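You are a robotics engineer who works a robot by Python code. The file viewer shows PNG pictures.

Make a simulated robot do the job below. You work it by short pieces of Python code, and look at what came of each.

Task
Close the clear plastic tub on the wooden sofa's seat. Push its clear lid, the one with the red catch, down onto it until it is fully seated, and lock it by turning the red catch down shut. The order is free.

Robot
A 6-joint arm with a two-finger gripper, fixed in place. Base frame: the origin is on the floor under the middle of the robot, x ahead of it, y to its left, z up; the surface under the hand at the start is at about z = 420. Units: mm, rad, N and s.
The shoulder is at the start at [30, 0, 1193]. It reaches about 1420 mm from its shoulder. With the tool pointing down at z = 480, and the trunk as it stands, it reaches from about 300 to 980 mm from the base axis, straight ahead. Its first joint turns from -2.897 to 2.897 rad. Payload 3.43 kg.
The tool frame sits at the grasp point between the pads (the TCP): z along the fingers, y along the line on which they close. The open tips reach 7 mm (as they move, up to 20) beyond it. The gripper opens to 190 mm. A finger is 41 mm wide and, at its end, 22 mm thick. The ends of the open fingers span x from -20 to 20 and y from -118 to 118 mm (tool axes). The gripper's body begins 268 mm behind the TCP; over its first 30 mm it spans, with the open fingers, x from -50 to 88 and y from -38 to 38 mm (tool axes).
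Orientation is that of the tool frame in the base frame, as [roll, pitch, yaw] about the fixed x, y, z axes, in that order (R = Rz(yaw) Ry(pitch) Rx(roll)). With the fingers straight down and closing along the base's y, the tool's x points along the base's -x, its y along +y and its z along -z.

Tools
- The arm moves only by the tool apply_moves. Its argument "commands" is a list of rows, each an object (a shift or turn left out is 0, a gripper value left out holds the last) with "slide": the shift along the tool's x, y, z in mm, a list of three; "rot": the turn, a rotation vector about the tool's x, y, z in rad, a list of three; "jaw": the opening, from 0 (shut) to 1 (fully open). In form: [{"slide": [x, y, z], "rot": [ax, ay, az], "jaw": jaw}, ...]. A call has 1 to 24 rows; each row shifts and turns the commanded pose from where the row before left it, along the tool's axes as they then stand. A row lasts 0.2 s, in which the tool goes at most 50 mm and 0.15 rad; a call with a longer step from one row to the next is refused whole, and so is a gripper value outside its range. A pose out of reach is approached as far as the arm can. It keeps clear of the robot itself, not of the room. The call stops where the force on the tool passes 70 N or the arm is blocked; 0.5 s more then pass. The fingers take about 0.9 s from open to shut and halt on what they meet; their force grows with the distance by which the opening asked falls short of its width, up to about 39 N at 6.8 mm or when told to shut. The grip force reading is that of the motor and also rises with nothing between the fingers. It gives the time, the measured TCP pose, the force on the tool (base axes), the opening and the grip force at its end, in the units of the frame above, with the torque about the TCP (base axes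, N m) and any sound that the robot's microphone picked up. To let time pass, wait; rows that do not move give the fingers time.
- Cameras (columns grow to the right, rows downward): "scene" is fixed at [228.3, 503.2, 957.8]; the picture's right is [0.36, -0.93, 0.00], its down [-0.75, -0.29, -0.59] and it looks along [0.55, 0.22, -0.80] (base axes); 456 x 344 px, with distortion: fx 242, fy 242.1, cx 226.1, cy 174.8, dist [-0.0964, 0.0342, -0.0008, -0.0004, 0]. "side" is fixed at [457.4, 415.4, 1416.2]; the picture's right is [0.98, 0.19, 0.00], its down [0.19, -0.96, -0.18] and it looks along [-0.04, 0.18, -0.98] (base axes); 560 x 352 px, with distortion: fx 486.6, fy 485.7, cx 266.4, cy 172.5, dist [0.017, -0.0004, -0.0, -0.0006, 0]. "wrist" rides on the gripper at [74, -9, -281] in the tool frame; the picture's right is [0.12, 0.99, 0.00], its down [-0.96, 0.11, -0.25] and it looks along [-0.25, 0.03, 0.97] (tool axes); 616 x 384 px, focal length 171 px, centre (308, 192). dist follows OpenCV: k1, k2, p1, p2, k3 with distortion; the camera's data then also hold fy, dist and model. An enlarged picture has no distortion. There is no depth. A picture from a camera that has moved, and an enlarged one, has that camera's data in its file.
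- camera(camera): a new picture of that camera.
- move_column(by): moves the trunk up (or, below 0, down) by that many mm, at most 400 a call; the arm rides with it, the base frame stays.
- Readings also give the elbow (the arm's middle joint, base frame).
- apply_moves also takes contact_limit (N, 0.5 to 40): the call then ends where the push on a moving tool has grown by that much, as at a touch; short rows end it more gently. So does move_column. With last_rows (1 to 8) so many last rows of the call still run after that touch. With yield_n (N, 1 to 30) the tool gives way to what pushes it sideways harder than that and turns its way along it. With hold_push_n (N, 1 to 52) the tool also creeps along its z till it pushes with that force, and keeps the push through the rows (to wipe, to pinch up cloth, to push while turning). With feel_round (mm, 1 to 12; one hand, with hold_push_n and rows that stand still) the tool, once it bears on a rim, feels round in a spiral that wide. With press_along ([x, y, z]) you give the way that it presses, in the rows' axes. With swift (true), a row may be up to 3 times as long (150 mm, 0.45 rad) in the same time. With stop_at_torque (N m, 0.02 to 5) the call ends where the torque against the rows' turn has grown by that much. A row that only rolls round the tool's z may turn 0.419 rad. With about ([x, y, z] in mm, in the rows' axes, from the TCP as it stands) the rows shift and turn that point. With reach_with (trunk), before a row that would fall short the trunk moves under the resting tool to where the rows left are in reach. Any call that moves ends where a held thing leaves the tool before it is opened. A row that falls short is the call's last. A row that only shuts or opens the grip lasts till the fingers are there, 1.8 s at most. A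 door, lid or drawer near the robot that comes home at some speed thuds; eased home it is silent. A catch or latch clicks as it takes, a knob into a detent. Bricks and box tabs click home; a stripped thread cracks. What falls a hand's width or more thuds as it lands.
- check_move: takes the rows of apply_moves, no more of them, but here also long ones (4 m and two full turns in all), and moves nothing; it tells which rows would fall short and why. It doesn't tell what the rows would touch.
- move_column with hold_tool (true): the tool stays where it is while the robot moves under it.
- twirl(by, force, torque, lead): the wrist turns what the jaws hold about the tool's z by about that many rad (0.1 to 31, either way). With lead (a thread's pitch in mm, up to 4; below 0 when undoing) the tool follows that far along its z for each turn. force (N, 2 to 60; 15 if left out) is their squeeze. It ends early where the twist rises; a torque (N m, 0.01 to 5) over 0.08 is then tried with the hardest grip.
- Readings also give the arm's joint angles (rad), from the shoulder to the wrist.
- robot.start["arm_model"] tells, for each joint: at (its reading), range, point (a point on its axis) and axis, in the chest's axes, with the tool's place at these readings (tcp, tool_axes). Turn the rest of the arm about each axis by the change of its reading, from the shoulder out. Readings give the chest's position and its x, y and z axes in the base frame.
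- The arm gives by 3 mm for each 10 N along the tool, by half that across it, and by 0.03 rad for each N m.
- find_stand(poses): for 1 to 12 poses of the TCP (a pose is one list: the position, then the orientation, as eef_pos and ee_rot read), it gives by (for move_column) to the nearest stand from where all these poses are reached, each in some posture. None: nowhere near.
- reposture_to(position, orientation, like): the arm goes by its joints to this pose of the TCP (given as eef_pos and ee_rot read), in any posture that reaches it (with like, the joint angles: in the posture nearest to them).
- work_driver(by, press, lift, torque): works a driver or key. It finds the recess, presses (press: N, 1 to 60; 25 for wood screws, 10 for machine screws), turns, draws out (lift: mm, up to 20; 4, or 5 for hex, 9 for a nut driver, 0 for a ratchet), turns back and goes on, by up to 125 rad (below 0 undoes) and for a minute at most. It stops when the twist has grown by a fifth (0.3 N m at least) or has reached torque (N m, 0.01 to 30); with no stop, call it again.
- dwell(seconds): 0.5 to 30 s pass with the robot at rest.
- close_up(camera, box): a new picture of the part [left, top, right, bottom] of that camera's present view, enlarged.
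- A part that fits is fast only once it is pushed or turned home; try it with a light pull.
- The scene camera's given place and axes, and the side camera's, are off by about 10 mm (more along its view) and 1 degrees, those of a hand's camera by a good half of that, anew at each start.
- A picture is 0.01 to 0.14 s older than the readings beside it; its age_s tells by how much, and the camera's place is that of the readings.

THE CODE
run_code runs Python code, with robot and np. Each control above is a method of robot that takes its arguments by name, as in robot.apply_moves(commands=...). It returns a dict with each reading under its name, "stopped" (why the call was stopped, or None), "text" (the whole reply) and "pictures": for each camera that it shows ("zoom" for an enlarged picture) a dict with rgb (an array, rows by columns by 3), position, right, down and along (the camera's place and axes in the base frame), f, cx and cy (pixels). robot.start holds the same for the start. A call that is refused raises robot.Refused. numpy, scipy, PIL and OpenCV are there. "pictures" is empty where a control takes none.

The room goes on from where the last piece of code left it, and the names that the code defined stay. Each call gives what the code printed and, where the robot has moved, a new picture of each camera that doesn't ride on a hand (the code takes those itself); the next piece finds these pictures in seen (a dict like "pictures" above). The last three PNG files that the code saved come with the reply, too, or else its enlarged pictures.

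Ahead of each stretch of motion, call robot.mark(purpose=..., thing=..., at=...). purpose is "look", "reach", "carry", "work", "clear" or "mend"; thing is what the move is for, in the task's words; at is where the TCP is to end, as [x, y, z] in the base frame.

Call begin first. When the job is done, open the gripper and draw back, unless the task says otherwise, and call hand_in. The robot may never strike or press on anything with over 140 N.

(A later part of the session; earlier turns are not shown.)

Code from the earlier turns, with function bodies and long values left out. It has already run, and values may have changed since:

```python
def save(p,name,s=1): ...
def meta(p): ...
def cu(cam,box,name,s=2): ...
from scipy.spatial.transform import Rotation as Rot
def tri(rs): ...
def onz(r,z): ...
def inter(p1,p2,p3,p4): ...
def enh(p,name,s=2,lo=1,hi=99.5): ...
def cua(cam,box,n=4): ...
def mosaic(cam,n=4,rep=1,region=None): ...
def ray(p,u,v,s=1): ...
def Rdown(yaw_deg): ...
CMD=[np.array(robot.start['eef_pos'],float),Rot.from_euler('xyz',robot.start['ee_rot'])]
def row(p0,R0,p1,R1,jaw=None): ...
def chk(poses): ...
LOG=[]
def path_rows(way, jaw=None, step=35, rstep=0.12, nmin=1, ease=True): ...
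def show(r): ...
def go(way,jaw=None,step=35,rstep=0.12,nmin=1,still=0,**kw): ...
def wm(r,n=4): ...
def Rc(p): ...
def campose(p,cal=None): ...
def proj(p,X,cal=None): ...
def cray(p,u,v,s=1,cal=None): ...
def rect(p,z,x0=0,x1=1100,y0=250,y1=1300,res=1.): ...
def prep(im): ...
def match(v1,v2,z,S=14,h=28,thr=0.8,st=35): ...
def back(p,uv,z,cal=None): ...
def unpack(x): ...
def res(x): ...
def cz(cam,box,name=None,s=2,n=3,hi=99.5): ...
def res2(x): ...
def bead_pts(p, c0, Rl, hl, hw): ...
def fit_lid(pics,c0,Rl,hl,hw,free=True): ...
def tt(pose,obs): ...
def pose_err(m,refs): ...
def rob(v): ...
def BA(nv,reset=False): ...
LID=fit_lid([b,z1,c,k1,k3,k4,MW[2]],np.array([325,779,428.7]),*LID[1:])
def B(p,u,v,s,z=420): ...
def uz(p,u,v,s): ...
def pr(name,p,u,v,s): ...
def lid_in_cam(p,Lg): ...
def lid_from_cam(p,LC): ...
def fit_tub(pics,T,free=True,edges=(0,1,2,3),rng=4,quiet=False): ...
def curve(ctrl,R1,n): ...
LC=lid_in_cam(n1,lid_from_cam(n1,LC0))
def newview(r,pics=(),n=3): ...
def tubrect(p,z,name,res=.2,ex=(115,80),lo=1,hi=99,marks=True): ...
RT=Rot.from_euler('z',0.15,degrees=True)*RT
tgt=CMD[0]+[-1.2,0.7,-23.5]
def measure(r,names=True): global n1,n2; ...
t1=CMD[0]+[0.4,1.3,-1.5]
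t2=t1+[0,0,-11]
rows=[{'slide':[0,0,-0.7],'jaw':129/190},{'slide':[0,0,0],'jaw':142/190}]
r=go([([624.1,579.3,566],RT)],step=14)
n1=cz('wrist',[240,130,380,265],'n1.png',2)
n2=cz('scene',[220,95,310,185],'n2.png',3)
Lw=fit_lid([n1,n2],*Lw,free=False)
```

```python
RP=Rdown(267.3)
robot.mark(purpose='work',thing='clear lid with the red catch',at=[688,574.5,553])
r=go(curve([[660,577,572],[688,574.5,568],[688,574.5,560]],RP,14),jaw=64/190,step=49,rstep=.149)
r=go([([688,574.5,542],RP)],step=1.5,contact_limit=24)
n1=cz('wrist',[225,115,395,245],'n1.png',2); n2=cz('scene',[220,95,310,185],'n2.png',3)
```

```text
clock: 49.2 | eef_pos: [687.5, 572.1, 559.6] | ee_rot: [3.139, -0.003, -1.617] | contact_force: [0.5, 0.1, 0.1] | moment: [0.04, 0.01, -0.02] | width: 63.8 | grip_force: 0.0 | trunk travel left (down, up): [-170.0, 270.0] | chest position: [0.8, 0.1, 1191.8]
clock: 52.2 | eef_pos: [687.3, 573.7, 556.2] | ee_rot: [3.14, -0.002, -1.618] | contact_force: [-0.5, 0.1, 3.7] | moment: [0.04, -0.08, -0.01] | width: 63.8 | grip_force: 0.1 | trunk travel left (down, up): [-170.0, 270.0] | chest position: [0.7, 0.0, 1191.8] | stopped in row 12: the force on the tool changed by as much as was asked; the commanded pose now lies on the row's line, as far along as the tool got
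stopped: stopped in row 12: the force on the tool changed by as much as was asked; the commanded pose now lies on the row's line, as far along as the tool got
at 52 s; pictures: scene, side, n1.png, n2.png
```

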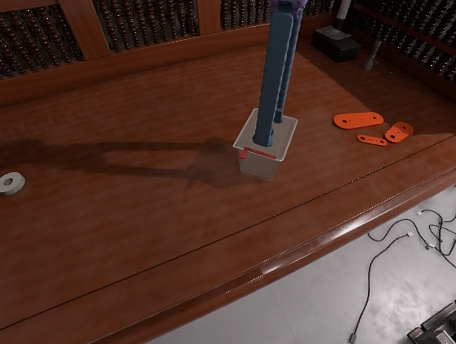

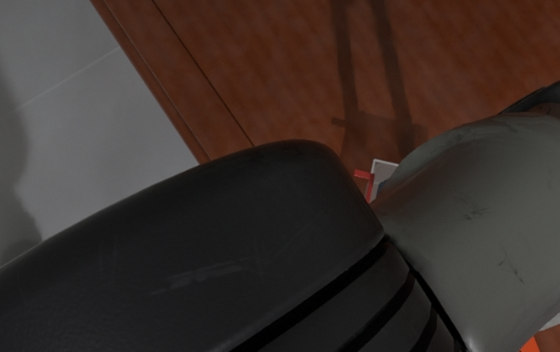

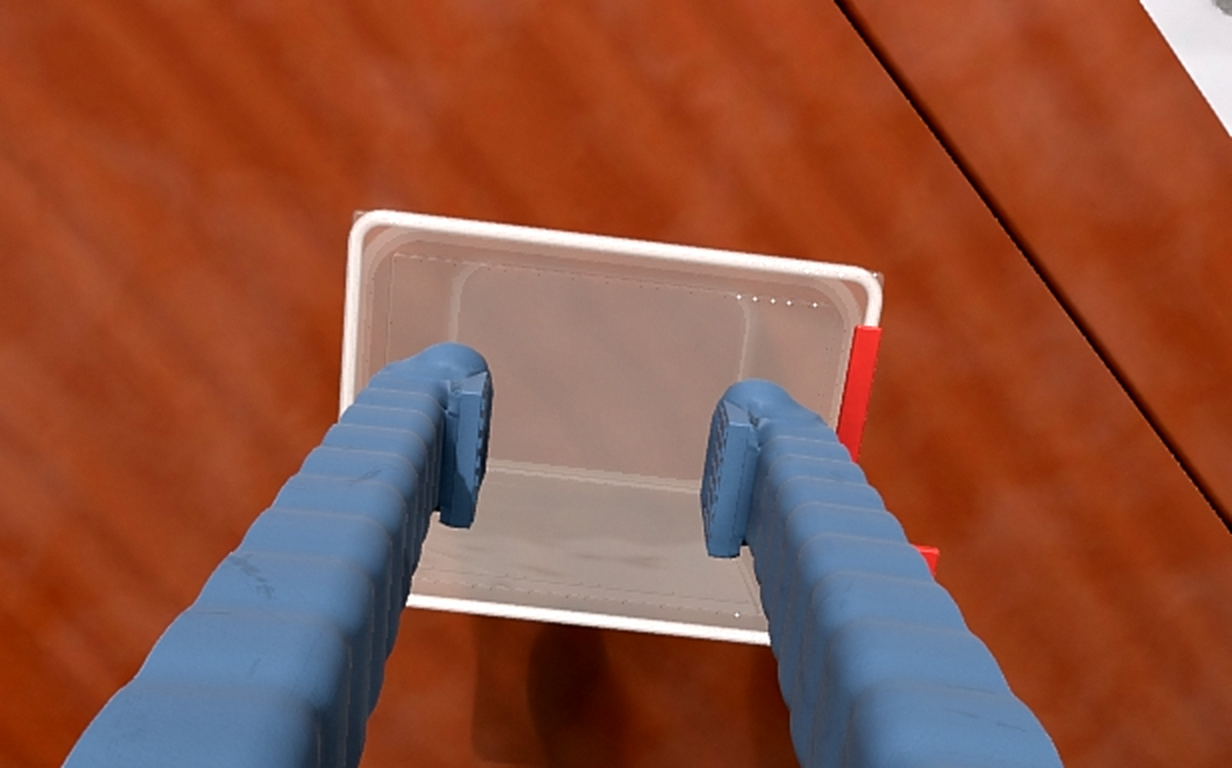

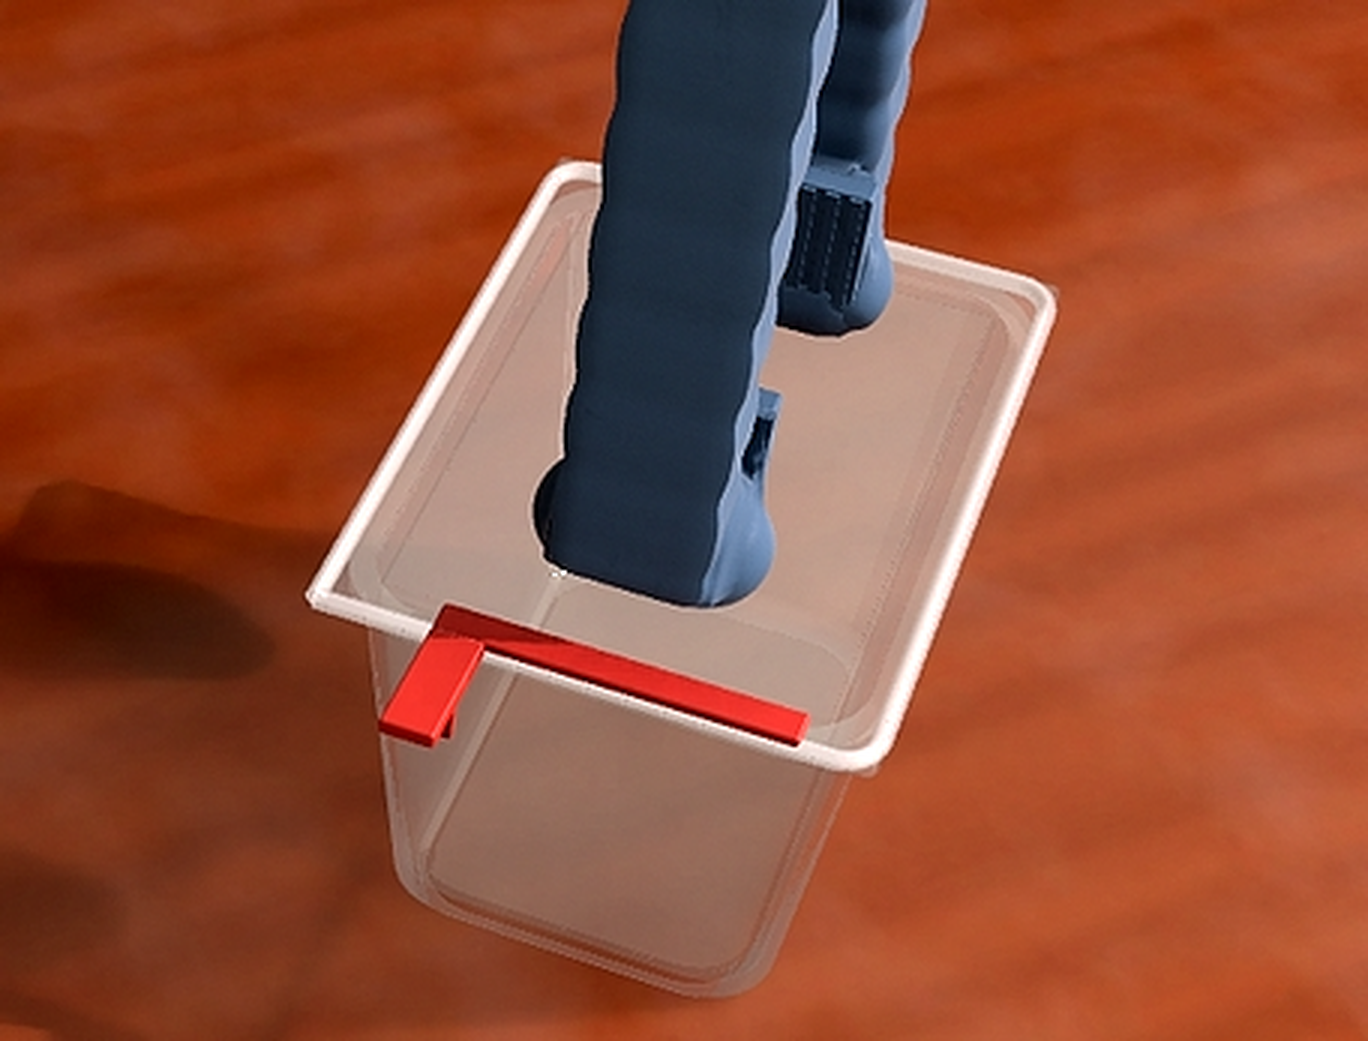

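```python
newview(r,[n1]); n3=cz('side',[340,145,410,205],'n3.png',2)
Lw=fit_lid([n1,n2,n3],*Lw,free=False)
Lw1=fit_lid([n1],*Lw,free=False)
c1=cz('scene',[230,137,270,167],'c1.png',3,n=5)
print(r['joint angles'])
```

```text
w8 n 401 tcp err [-0.104 -0.459  0.648] rot [-0.001 -0.001 -0.001] res 0.21429992799457376
lid [688.305 573.938 534.129] [ -0.33    0.518 177.283] 77.59458978571355 59.52388852498033 n [25 15 50 52] res 0.7459268183561754 bead 3.25
lid [688.5   573.827 534.61 ] [ -0.007  -0.103 177.433] 77.59458978571355 59.52388852498033 n [ 2 10 25 19] res 0.05740670143526761 bead 3.5
[-0.719, 1.346, 0.0, 1.107, -0.002, 0.689, -0.803]
at 52 s; pictures: n3.png, c1.png
```

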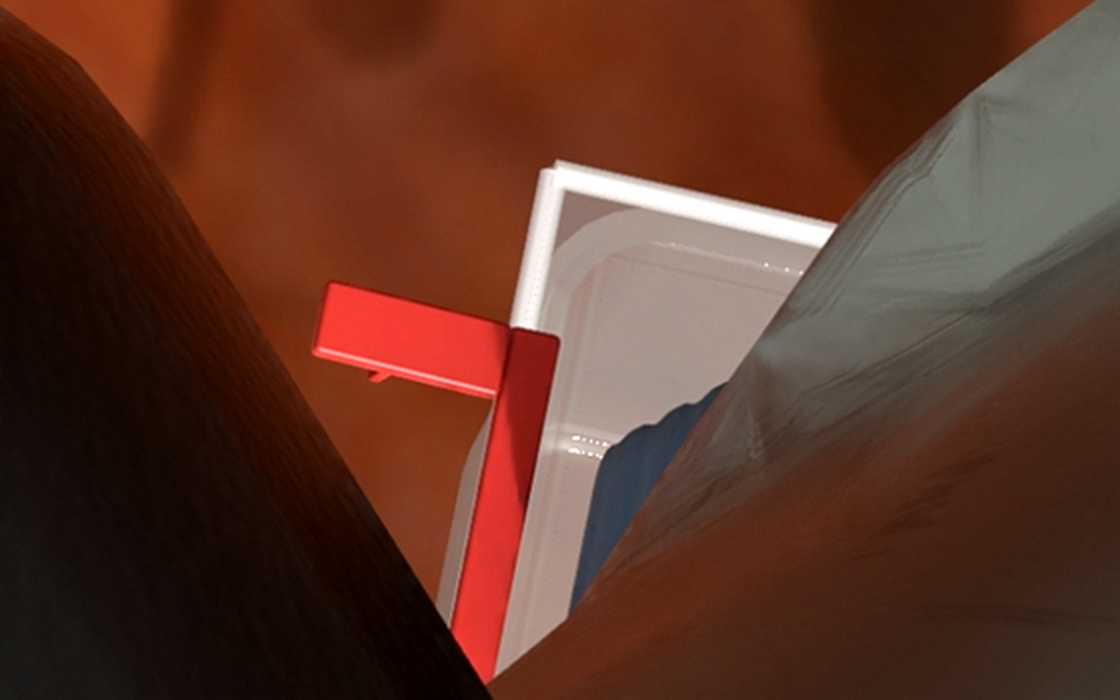

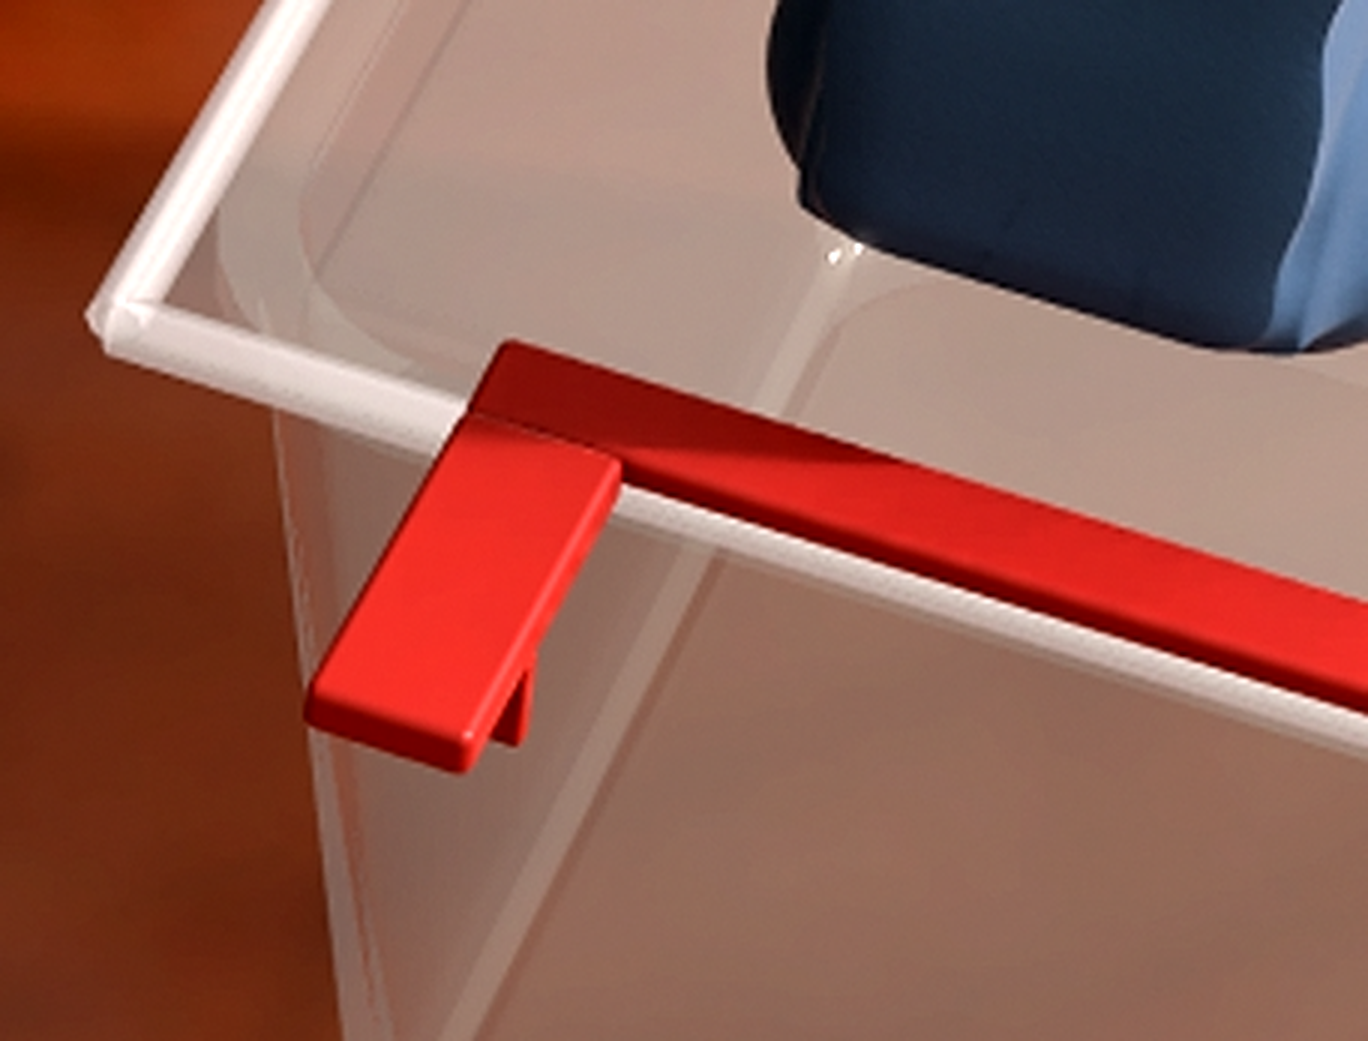

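```python
Lc=np.array([688.5,573.85,534.5]); Rl=Rot.from_euler('z',177.43,degrees=True)
for nm,obs in {'hook':[(c1,517,745,3),(n3,373,381,2)],'tip':[(c1,470,737,3),(n3,316,349,2)],'root':[(c1,618,464,3),(n3,495,391,2)],'tip2':[(c1,311,686,3),(n3,329,282,2)]}.items():
    X,e_=tri([cray(*o) for o in obs]); print(nm,Rl.inv().apply(X-Lc),e_)
ERR=np.array([0,-1,.65]); YB=-27.
def tipz(w): return 20-295*(1-np.cos(np.radians(9.2+(w-113.3)*.1056)))
def poseAB(A,phi,w):
    D=w+23; mid=np.array([A[0]+D/2*np.cos(phi),YB,A[1]-D/2*np.sin(phi)])
    R=Rdown(267.43)*Rot.from_rotvec([phi,0,0]); return Lc+Rl.apply(mid)-R.apply([0,0,tipz(w)-11])-ERR,R
W1=52; ph0=np.radians(-6); ZA=14.3-3.2
def Apos(phi): return (28+11*(phi-ph0),ZA)
hov=poseAB((28,14.3+5),ph0,W1)
way1=curve([[688,574,566],hov[0]+[8,-3,5],hov[0]],hov[1],7)
phs=np.radians(np.linspace(-6,23,13))
way2=[poseAB(Apos(p),p,W1) for p in phs]
for p,w_ in zip(phs,way2): A=Apos(p); print(np.degrees(p).round(1),np.round([A[0]+75*np.cos(p),A[1]-75*np.sin(p)],1),w_[0])
print([w_[0].round(1).tolist() for w_ in way1]); print(chk(way1+way2))
```

```text
hook [ 98.336 -21.812  -5.7  ] [0.128 0.128]
tip [109.928 -21.705   7.624] [0.01 0.01]
root [ 81.02  -22.017   5.061] [0.171 0.171]
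tip2 [110.099 -32.728   7.82 ] [0.129 0.129]
-6.0 [102.6  18.9] [625.387 604.71  557.488]
-3.6 [103.3  15.8] [624.427 604.753 555.943]
-1.2 [103.9  12.6] [623.534 604.793 554.378]
1.2 [104.4   9.5] [622.706 604.83  552.796]
3.7 [104.7   6.3] [621.946 604.864 551.2  ]
6.1 [104.9   3.2] [621.253 604.896 549.593]
8.5 [105.   0.] [620.627 604.924 547.978]
10.9 [104.9  -3.1] [620.07  604.949 546.357]
13.3 [104.7  -6.2] [619.582 604.971 544.734]
15.8 [104.4  -9.3] [619.162 604.989 543.112]
18.2 [103.9 -12.3] [618.81  605.005 541.492]
20.6 [103.3 -15.3] [618.526 605.018 539.879]
23.0 [102.6 -18.2] [618.31  605.028 538.275]
[[686.3, 574.4, 558.6], [680.3, 577.6, 562.1], [667.6, 584.1, 565.3], [651.3, 592.3, 567.3], [637.0, 599.4, 567.7], [628.4, 603.4, 566.8], [625.4, 604.7, 565.7]]
every row is in reach
at 52 s; pictures: scene, side
```

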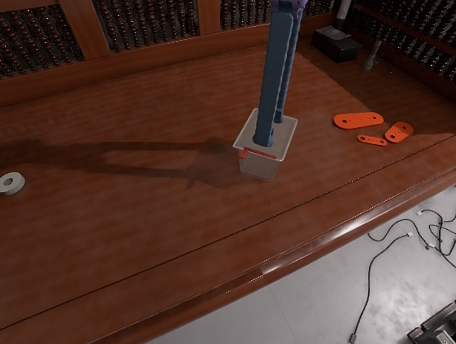

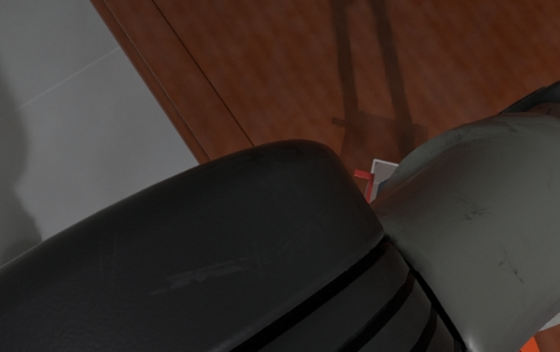

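```python
CMD[0]=np.array([688,574.5,555.6]); CMD[1]=RP
way1=curve([[688,574,566],hov[0]+[8,-3,5],hov[0]],hov[1],7)
robot.mark(purpose='reach',thing='red catch',at=list(way2[0][0]))
r=go(way1+[(way2[0][0]+[0,0,5],hov[1]),(way2[0][0]+[0,0,2.5],hov[1]),way2[0]],jaw=W1/190,step=49,still=2)
n1=cz('wrist',[225,115,395,245],'n1.png',2); n2=cz('scene',[205,100,305,190],'n2.png',3)
```

```text
clock: 54.6 | eef_pos: [625.8, 601.8, 559.2] | ee_rot: [3.043, -0.001, -1.619] | contact_force: [-1.3, -0.8, 6.5] | mean force: [-1.03, -0.63, 7.52] | moment: [-0.01, -0.22, -0.05] | width: 52.2 | grip_force: 0.1 | trunk travel left (down, up): [-170.0, 270.0] | chest position: [0.3, -0.1, 1191.9]
at 55 s; pictures: scene, side, n1.png, n2.png
```

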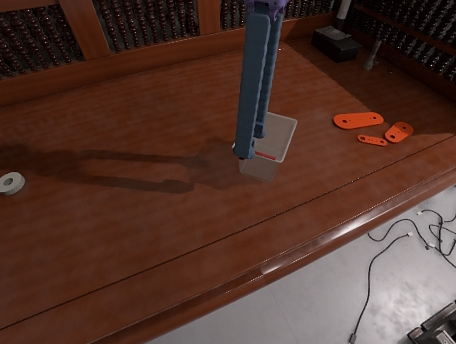

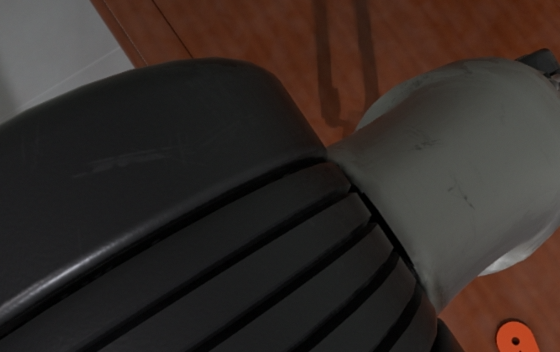

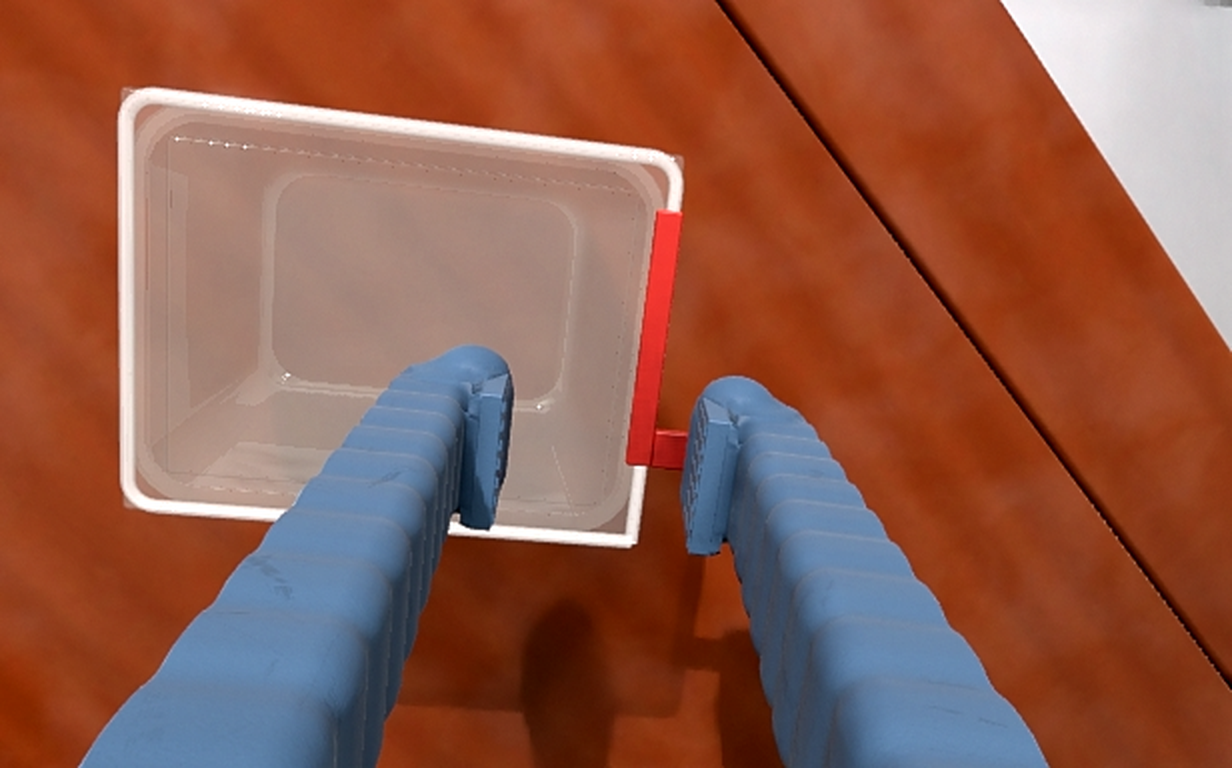

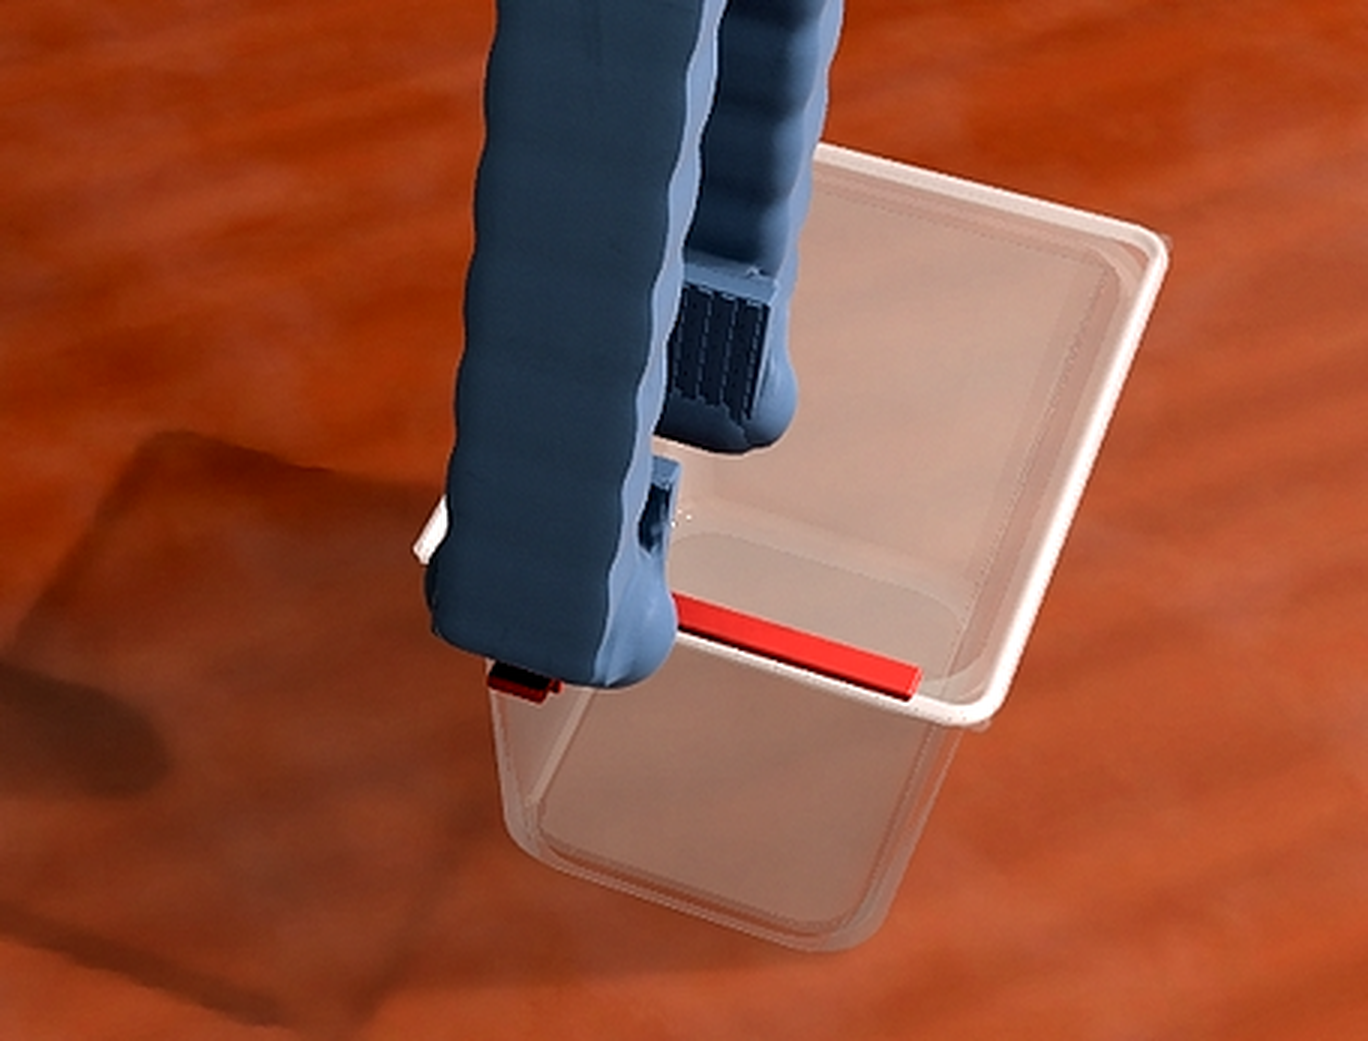

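```python
ZA=14.3-3.8
def arc(a0,a1,n): return [poseAB(Apos(p),p,W1) for p in np.radians(np.linspace(a0,a1,n+1))[1:]]
robot.mark(purpose='work',thing='red catch',at=list(arc(9,26,1)[-1][0]))
r=go(arc(-6,7,7),step=49)
n1=cz('wrist',[225,115,395,245],'n1.png',2); n2=cz('scene',[205,100,305,190],'n2.png',3)
```

```text
clock: 56.5 | eef_pos: [621.8, 605.0, 550.1] | ee_rot: [-3.005, 0.0, -1.616] | contact_force: [-0.4, -2.2, 8.3] | moment: [-0.11, -0.37, -0.06] | width: 52.2 | grip_force: 0.8 | trunk travel left (down, up): [-170.0, 270.0] | chest position: [0.1, 0.0, 1191.9]
at 56 s; pictures: scene, side, n1.png, n2.png
```

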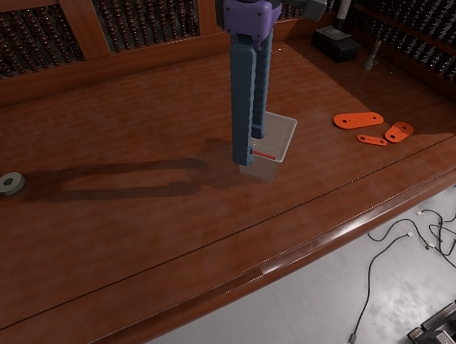

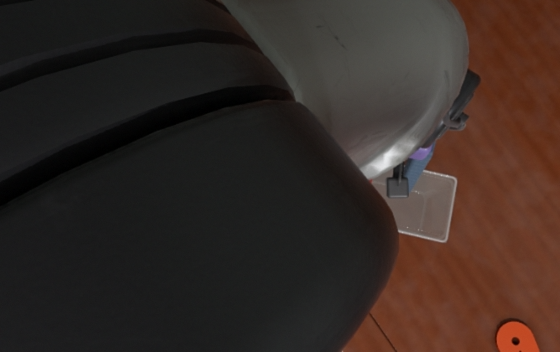

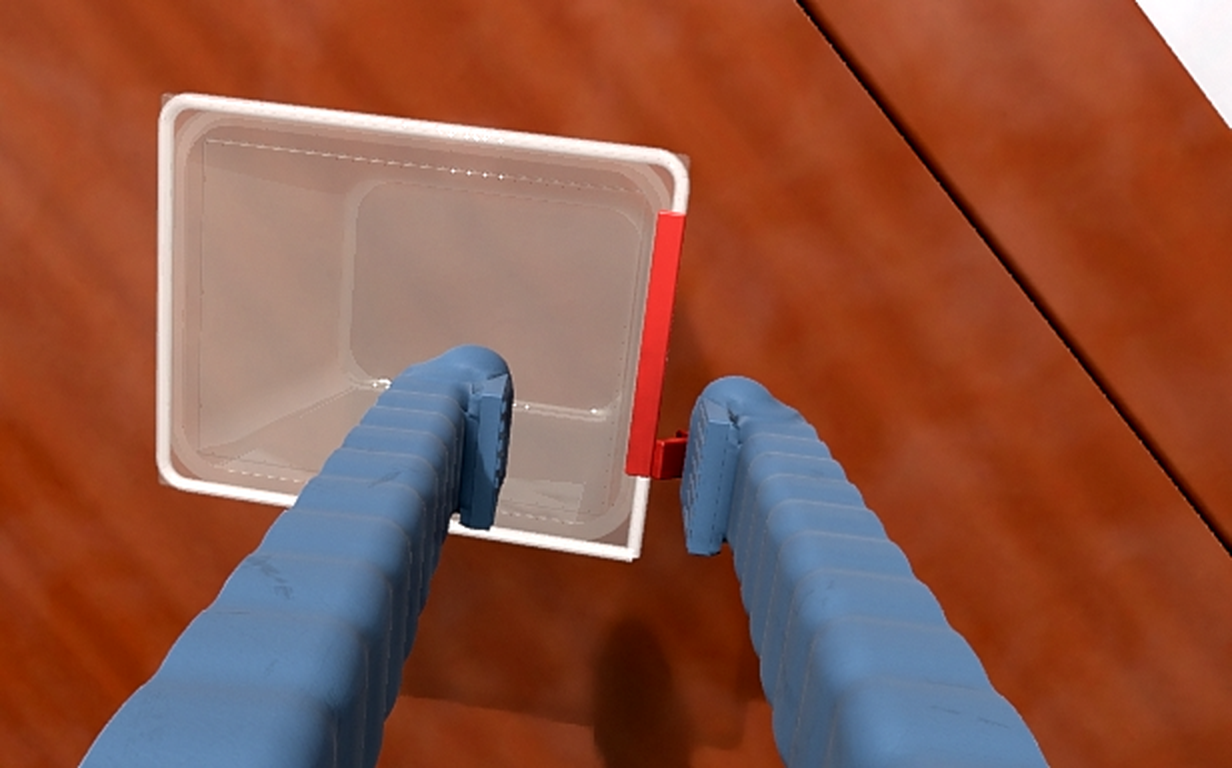

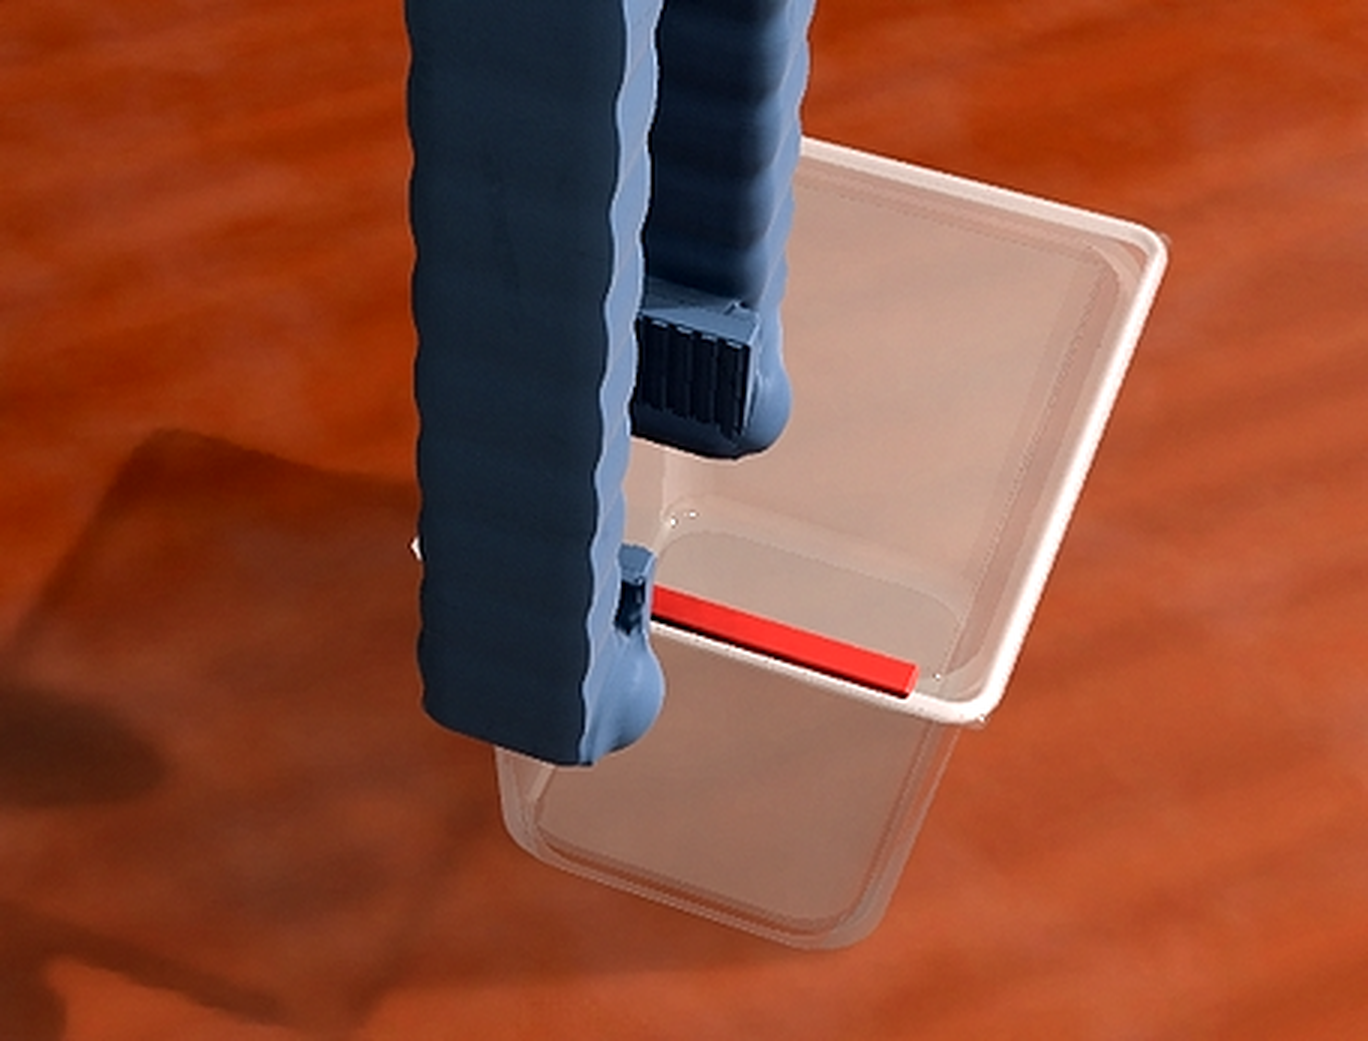

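```python
YB=-25.
r=go(arc(7,26,10),step=49)
n1=cz('wrist',[225,115,395,245],'n1.png',2); n2=cz('scene',[205,100,305,190],'n2.png',2); n4=cz('wrist',[290,160,355,210],'n4.png',2)
```

```text
clock: 59.0 | eef_pos: [618.6, 604.7, 536.1] | ee_rot: [-2.676, 0.002, -1.611] | contact_force: [1.9, 1.0, 7.0] | moment: [-0.01, -0.25, 0.01] | width: 52.8 | grip_force: 2.5 | trunk travel left (down, up): [-170.0, 270.0] | chest position: [0.2, 0.0, 1191.9] | heard: click
at 59 s; pictures: scene, side, n1.png, n2.png, n4.png
```

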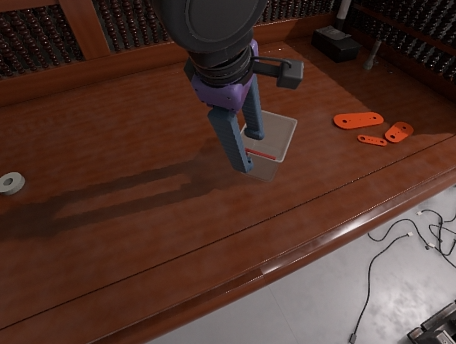

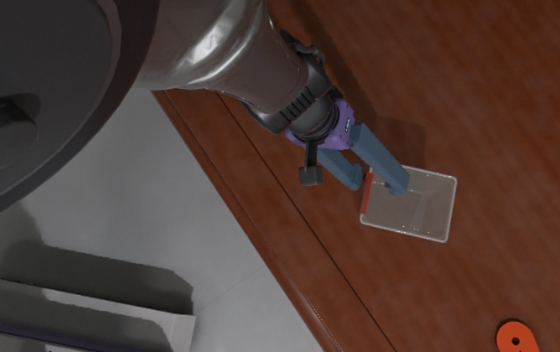

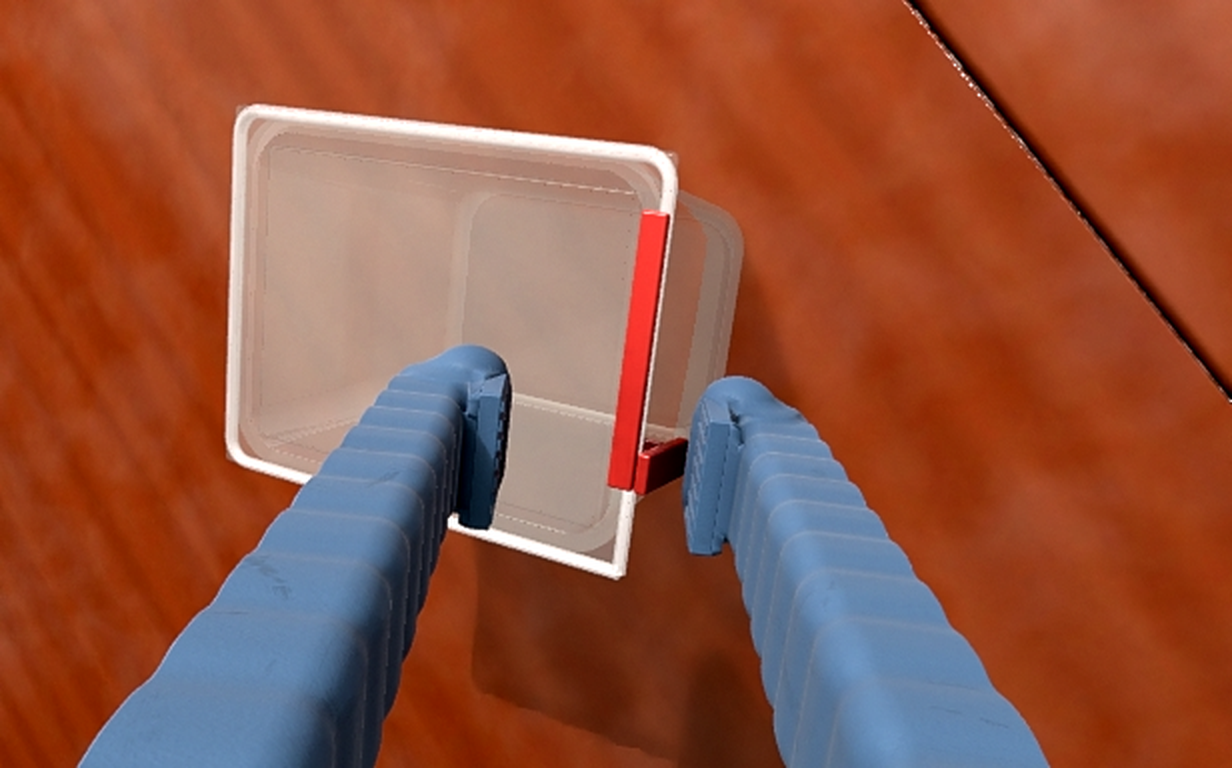

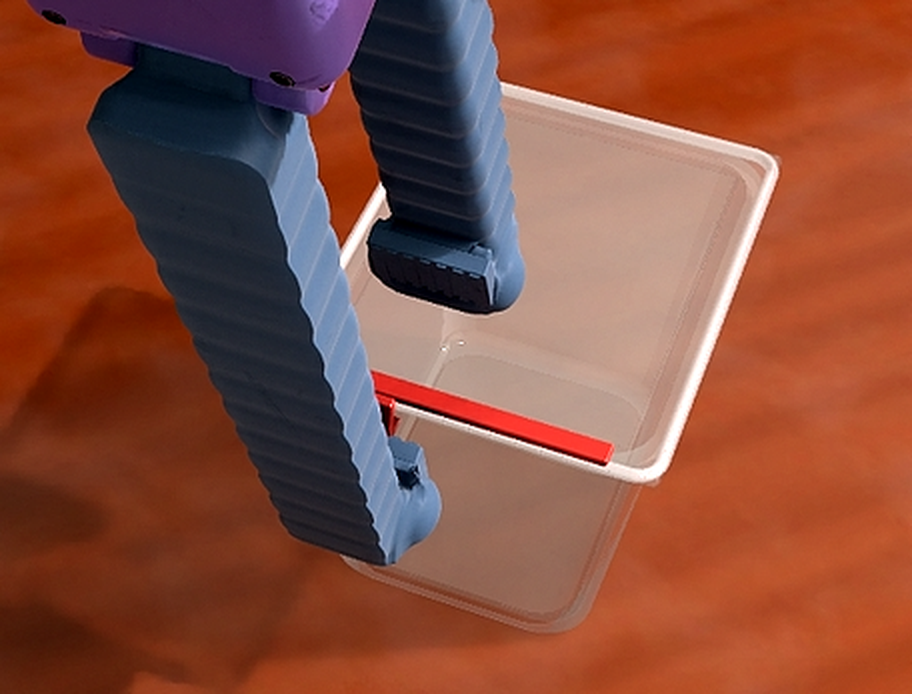

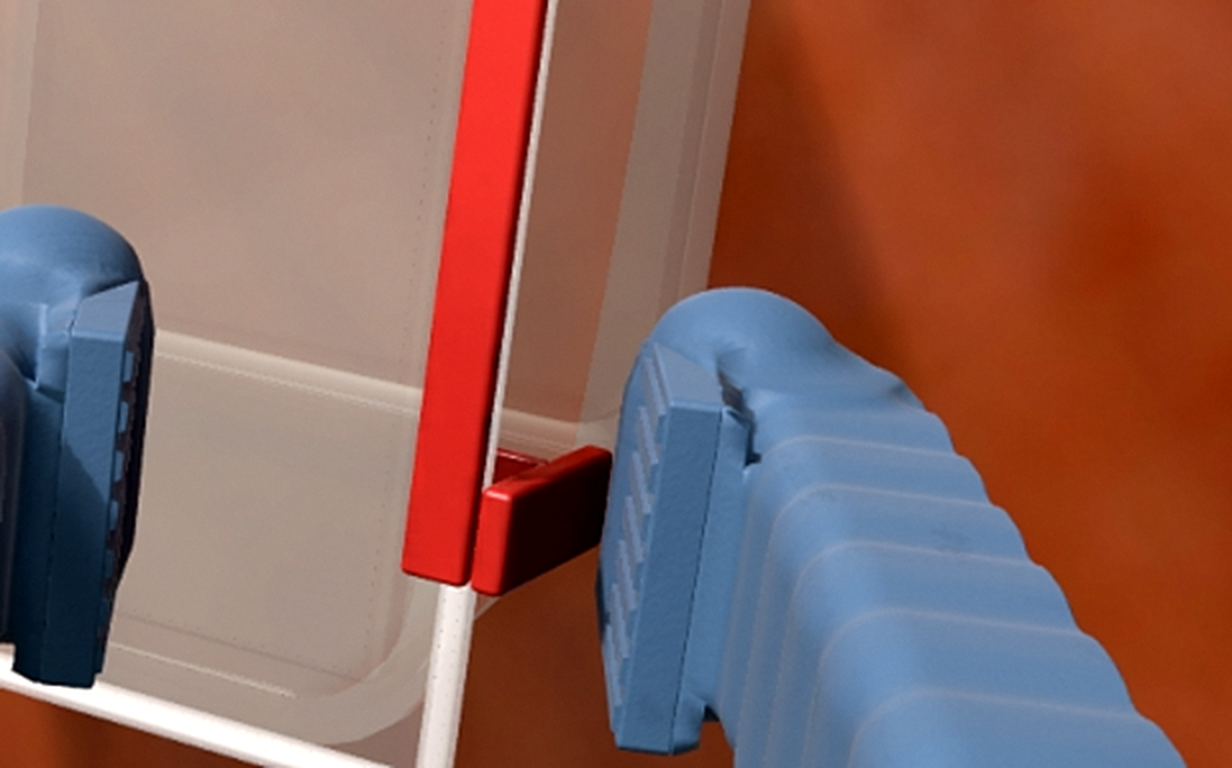

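```python
n3=cz('side',[340,155,470,250],'n3.png',3); n5=cz('side',[335,160,400,205],'n5.png',2)
newview(r,[n1,n4]); Lw=fit_lid([n1,n3],Lc,Rl,*LID[2:],free=False)
def onplane(p,u,v,s,y,Lw):
    o,dd=cray(p,u,v,s); o=Lw[1].inv().apply(o-Lw[0]); dd=Lw[1].inv().apply(dd); return o+dd*(y-o[1])/dd[1],dd[0]/dd[2]
for nm,uv in {'tip outer':(609,452),'tip inner':(590,446),'root outer':(506,494),'root inner':(484,489)}.items(): print(nm,onplane(n4,*uv,2,-21.7,Lw))
```

```text
w9 n 393 tcp err [ 1.763 -1.536  0.601] rot [-0.001 -0.003 -0.001] res 0.17170579201070987
lid [685.375 574.558 534.505] [  0.     -0.048 177.508] 77.59458978571355 59.52388852498033 n [ 9 49 50 26] res 0.06748657119429266 bead 3.375
tip outer (array([ 83.964, -21.7  , -25.084]), np.float64(0.3654050111731338))
tip inner (array([ 81.22 , -21.7  , -25.831]), np.float64(0.37407618598270964))
root outer (array([ 83.359, -21.7  ,   3.373]), np.float64(0.40842770661579325))
root inner (array([ 80.781, -21.7  ,   3.514]), np.float64(0.4187356677983337))
at 59 s; pictures: n3.png, n5.png
```

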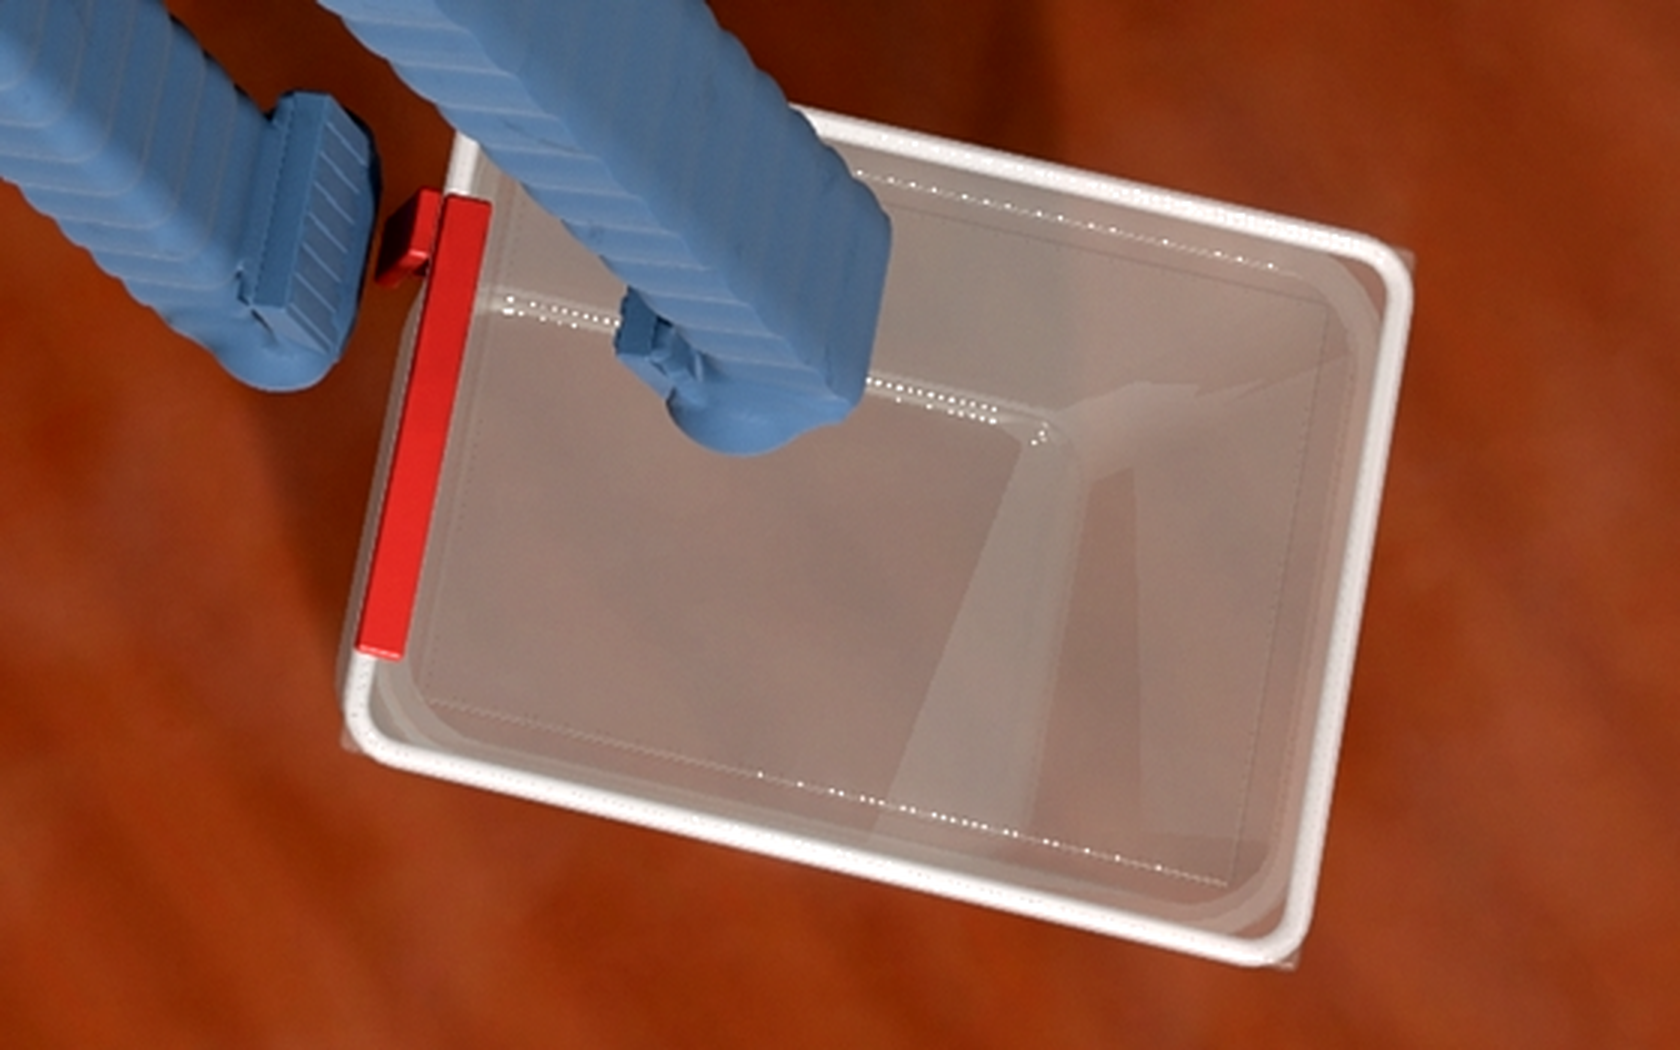

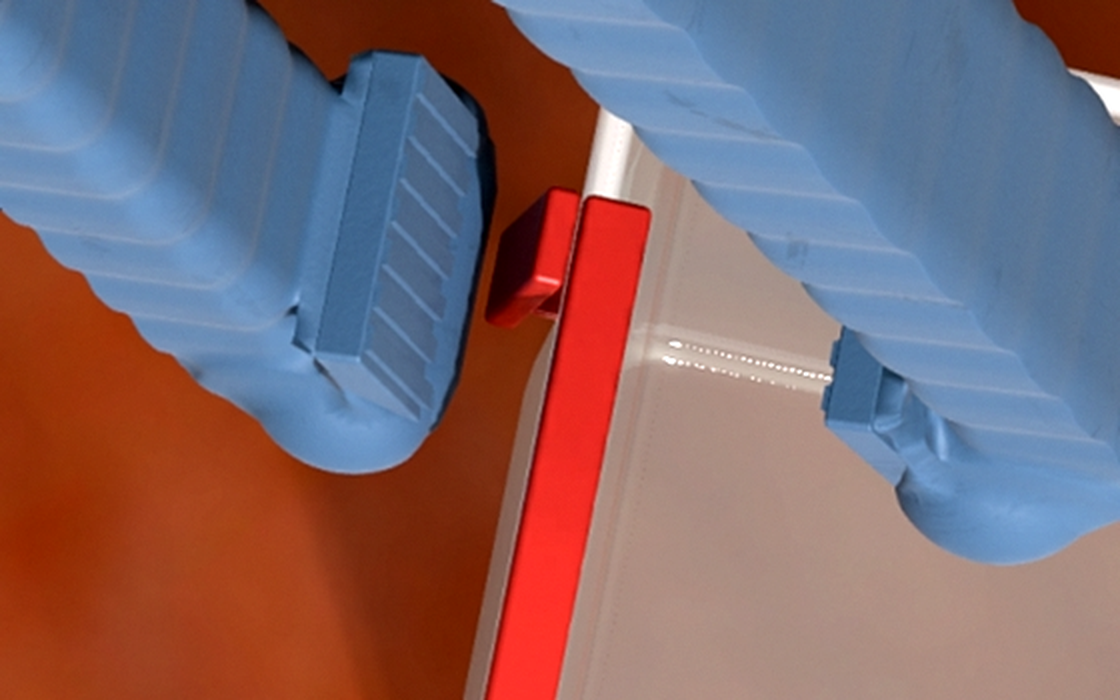

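```python
robot.mark(purpose='clear',thing='clear plastic tub',at=[540,610,670])
p0_,R0_=CMD[0].copy(),CMD[1]; back_=-R0_.apply([0,0,1])
w1=[(p0_+back_*4,R0_),(p0_+back_*12,R0_),(p0_+back_*28,R0_),(p0_+back_*50,R0_)]
rows=path_rows(w1,step=49); CMD[0]=w1[-1][0]
w2=curve([p0_+back_*90,[540,610,670]],Rdown(267.43)*Rot.from_rotvec([np.radians(8),0,0]),5)
rows+=path_rows(w2,jaw=1.0,step=49,rstep=.149)
r=robot.apply_moves(commands=rows); show(r); CMD[0],CMD[1]=w2[-1]
n2=cz('scene',[220,95,310,185],'n2.png',3); c2=cz('scene',[230,137,275,171],'c2.png',2,n=5); n3=cz('side',[340,155,470,250]); 
wv=robot.camera(camera='wrist')['pictures']['wrist']; wv['cam']='wrist'; u,v=proj(wv,[670,575,510]); n1=cz('wrist',[int(u-70),int(v-48),int(u+70),int(v+48)],'n1.png',2)
newview(r,[n1]); Lw=fit_lid([n1,n3],*Lw,free=False)
```

```text
clock: 61.3 | eef_pos: [539.0, 608.5, 667.9] | ee_rot: [-3.001, -0.003, -1.616] | contact_force: [0.1, -0.6, 0.1] | moment: [-0.01, -0.04, 0.0] | width: 190.1 | grip_force: 0.0 | trunk travel left (down, up): [-170.0, 270.0] | chest position: [0.4, 0.4, 1191.8]
w10 n 601 tcp err [-0.5    0.403  1.43 ] rot [-0.    -0.001 -0.001] res 0.1927220350464202
lid [683.135 573.231 534.629] [  0.119  -0.06  177.822] 77.59458978571355 59.52388852498033 n [12 47 50 32] res 0.06980866487823083 bead 3.375
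at 61 s; pictures: scene, side, n2.png, c2.png, n1.png
```

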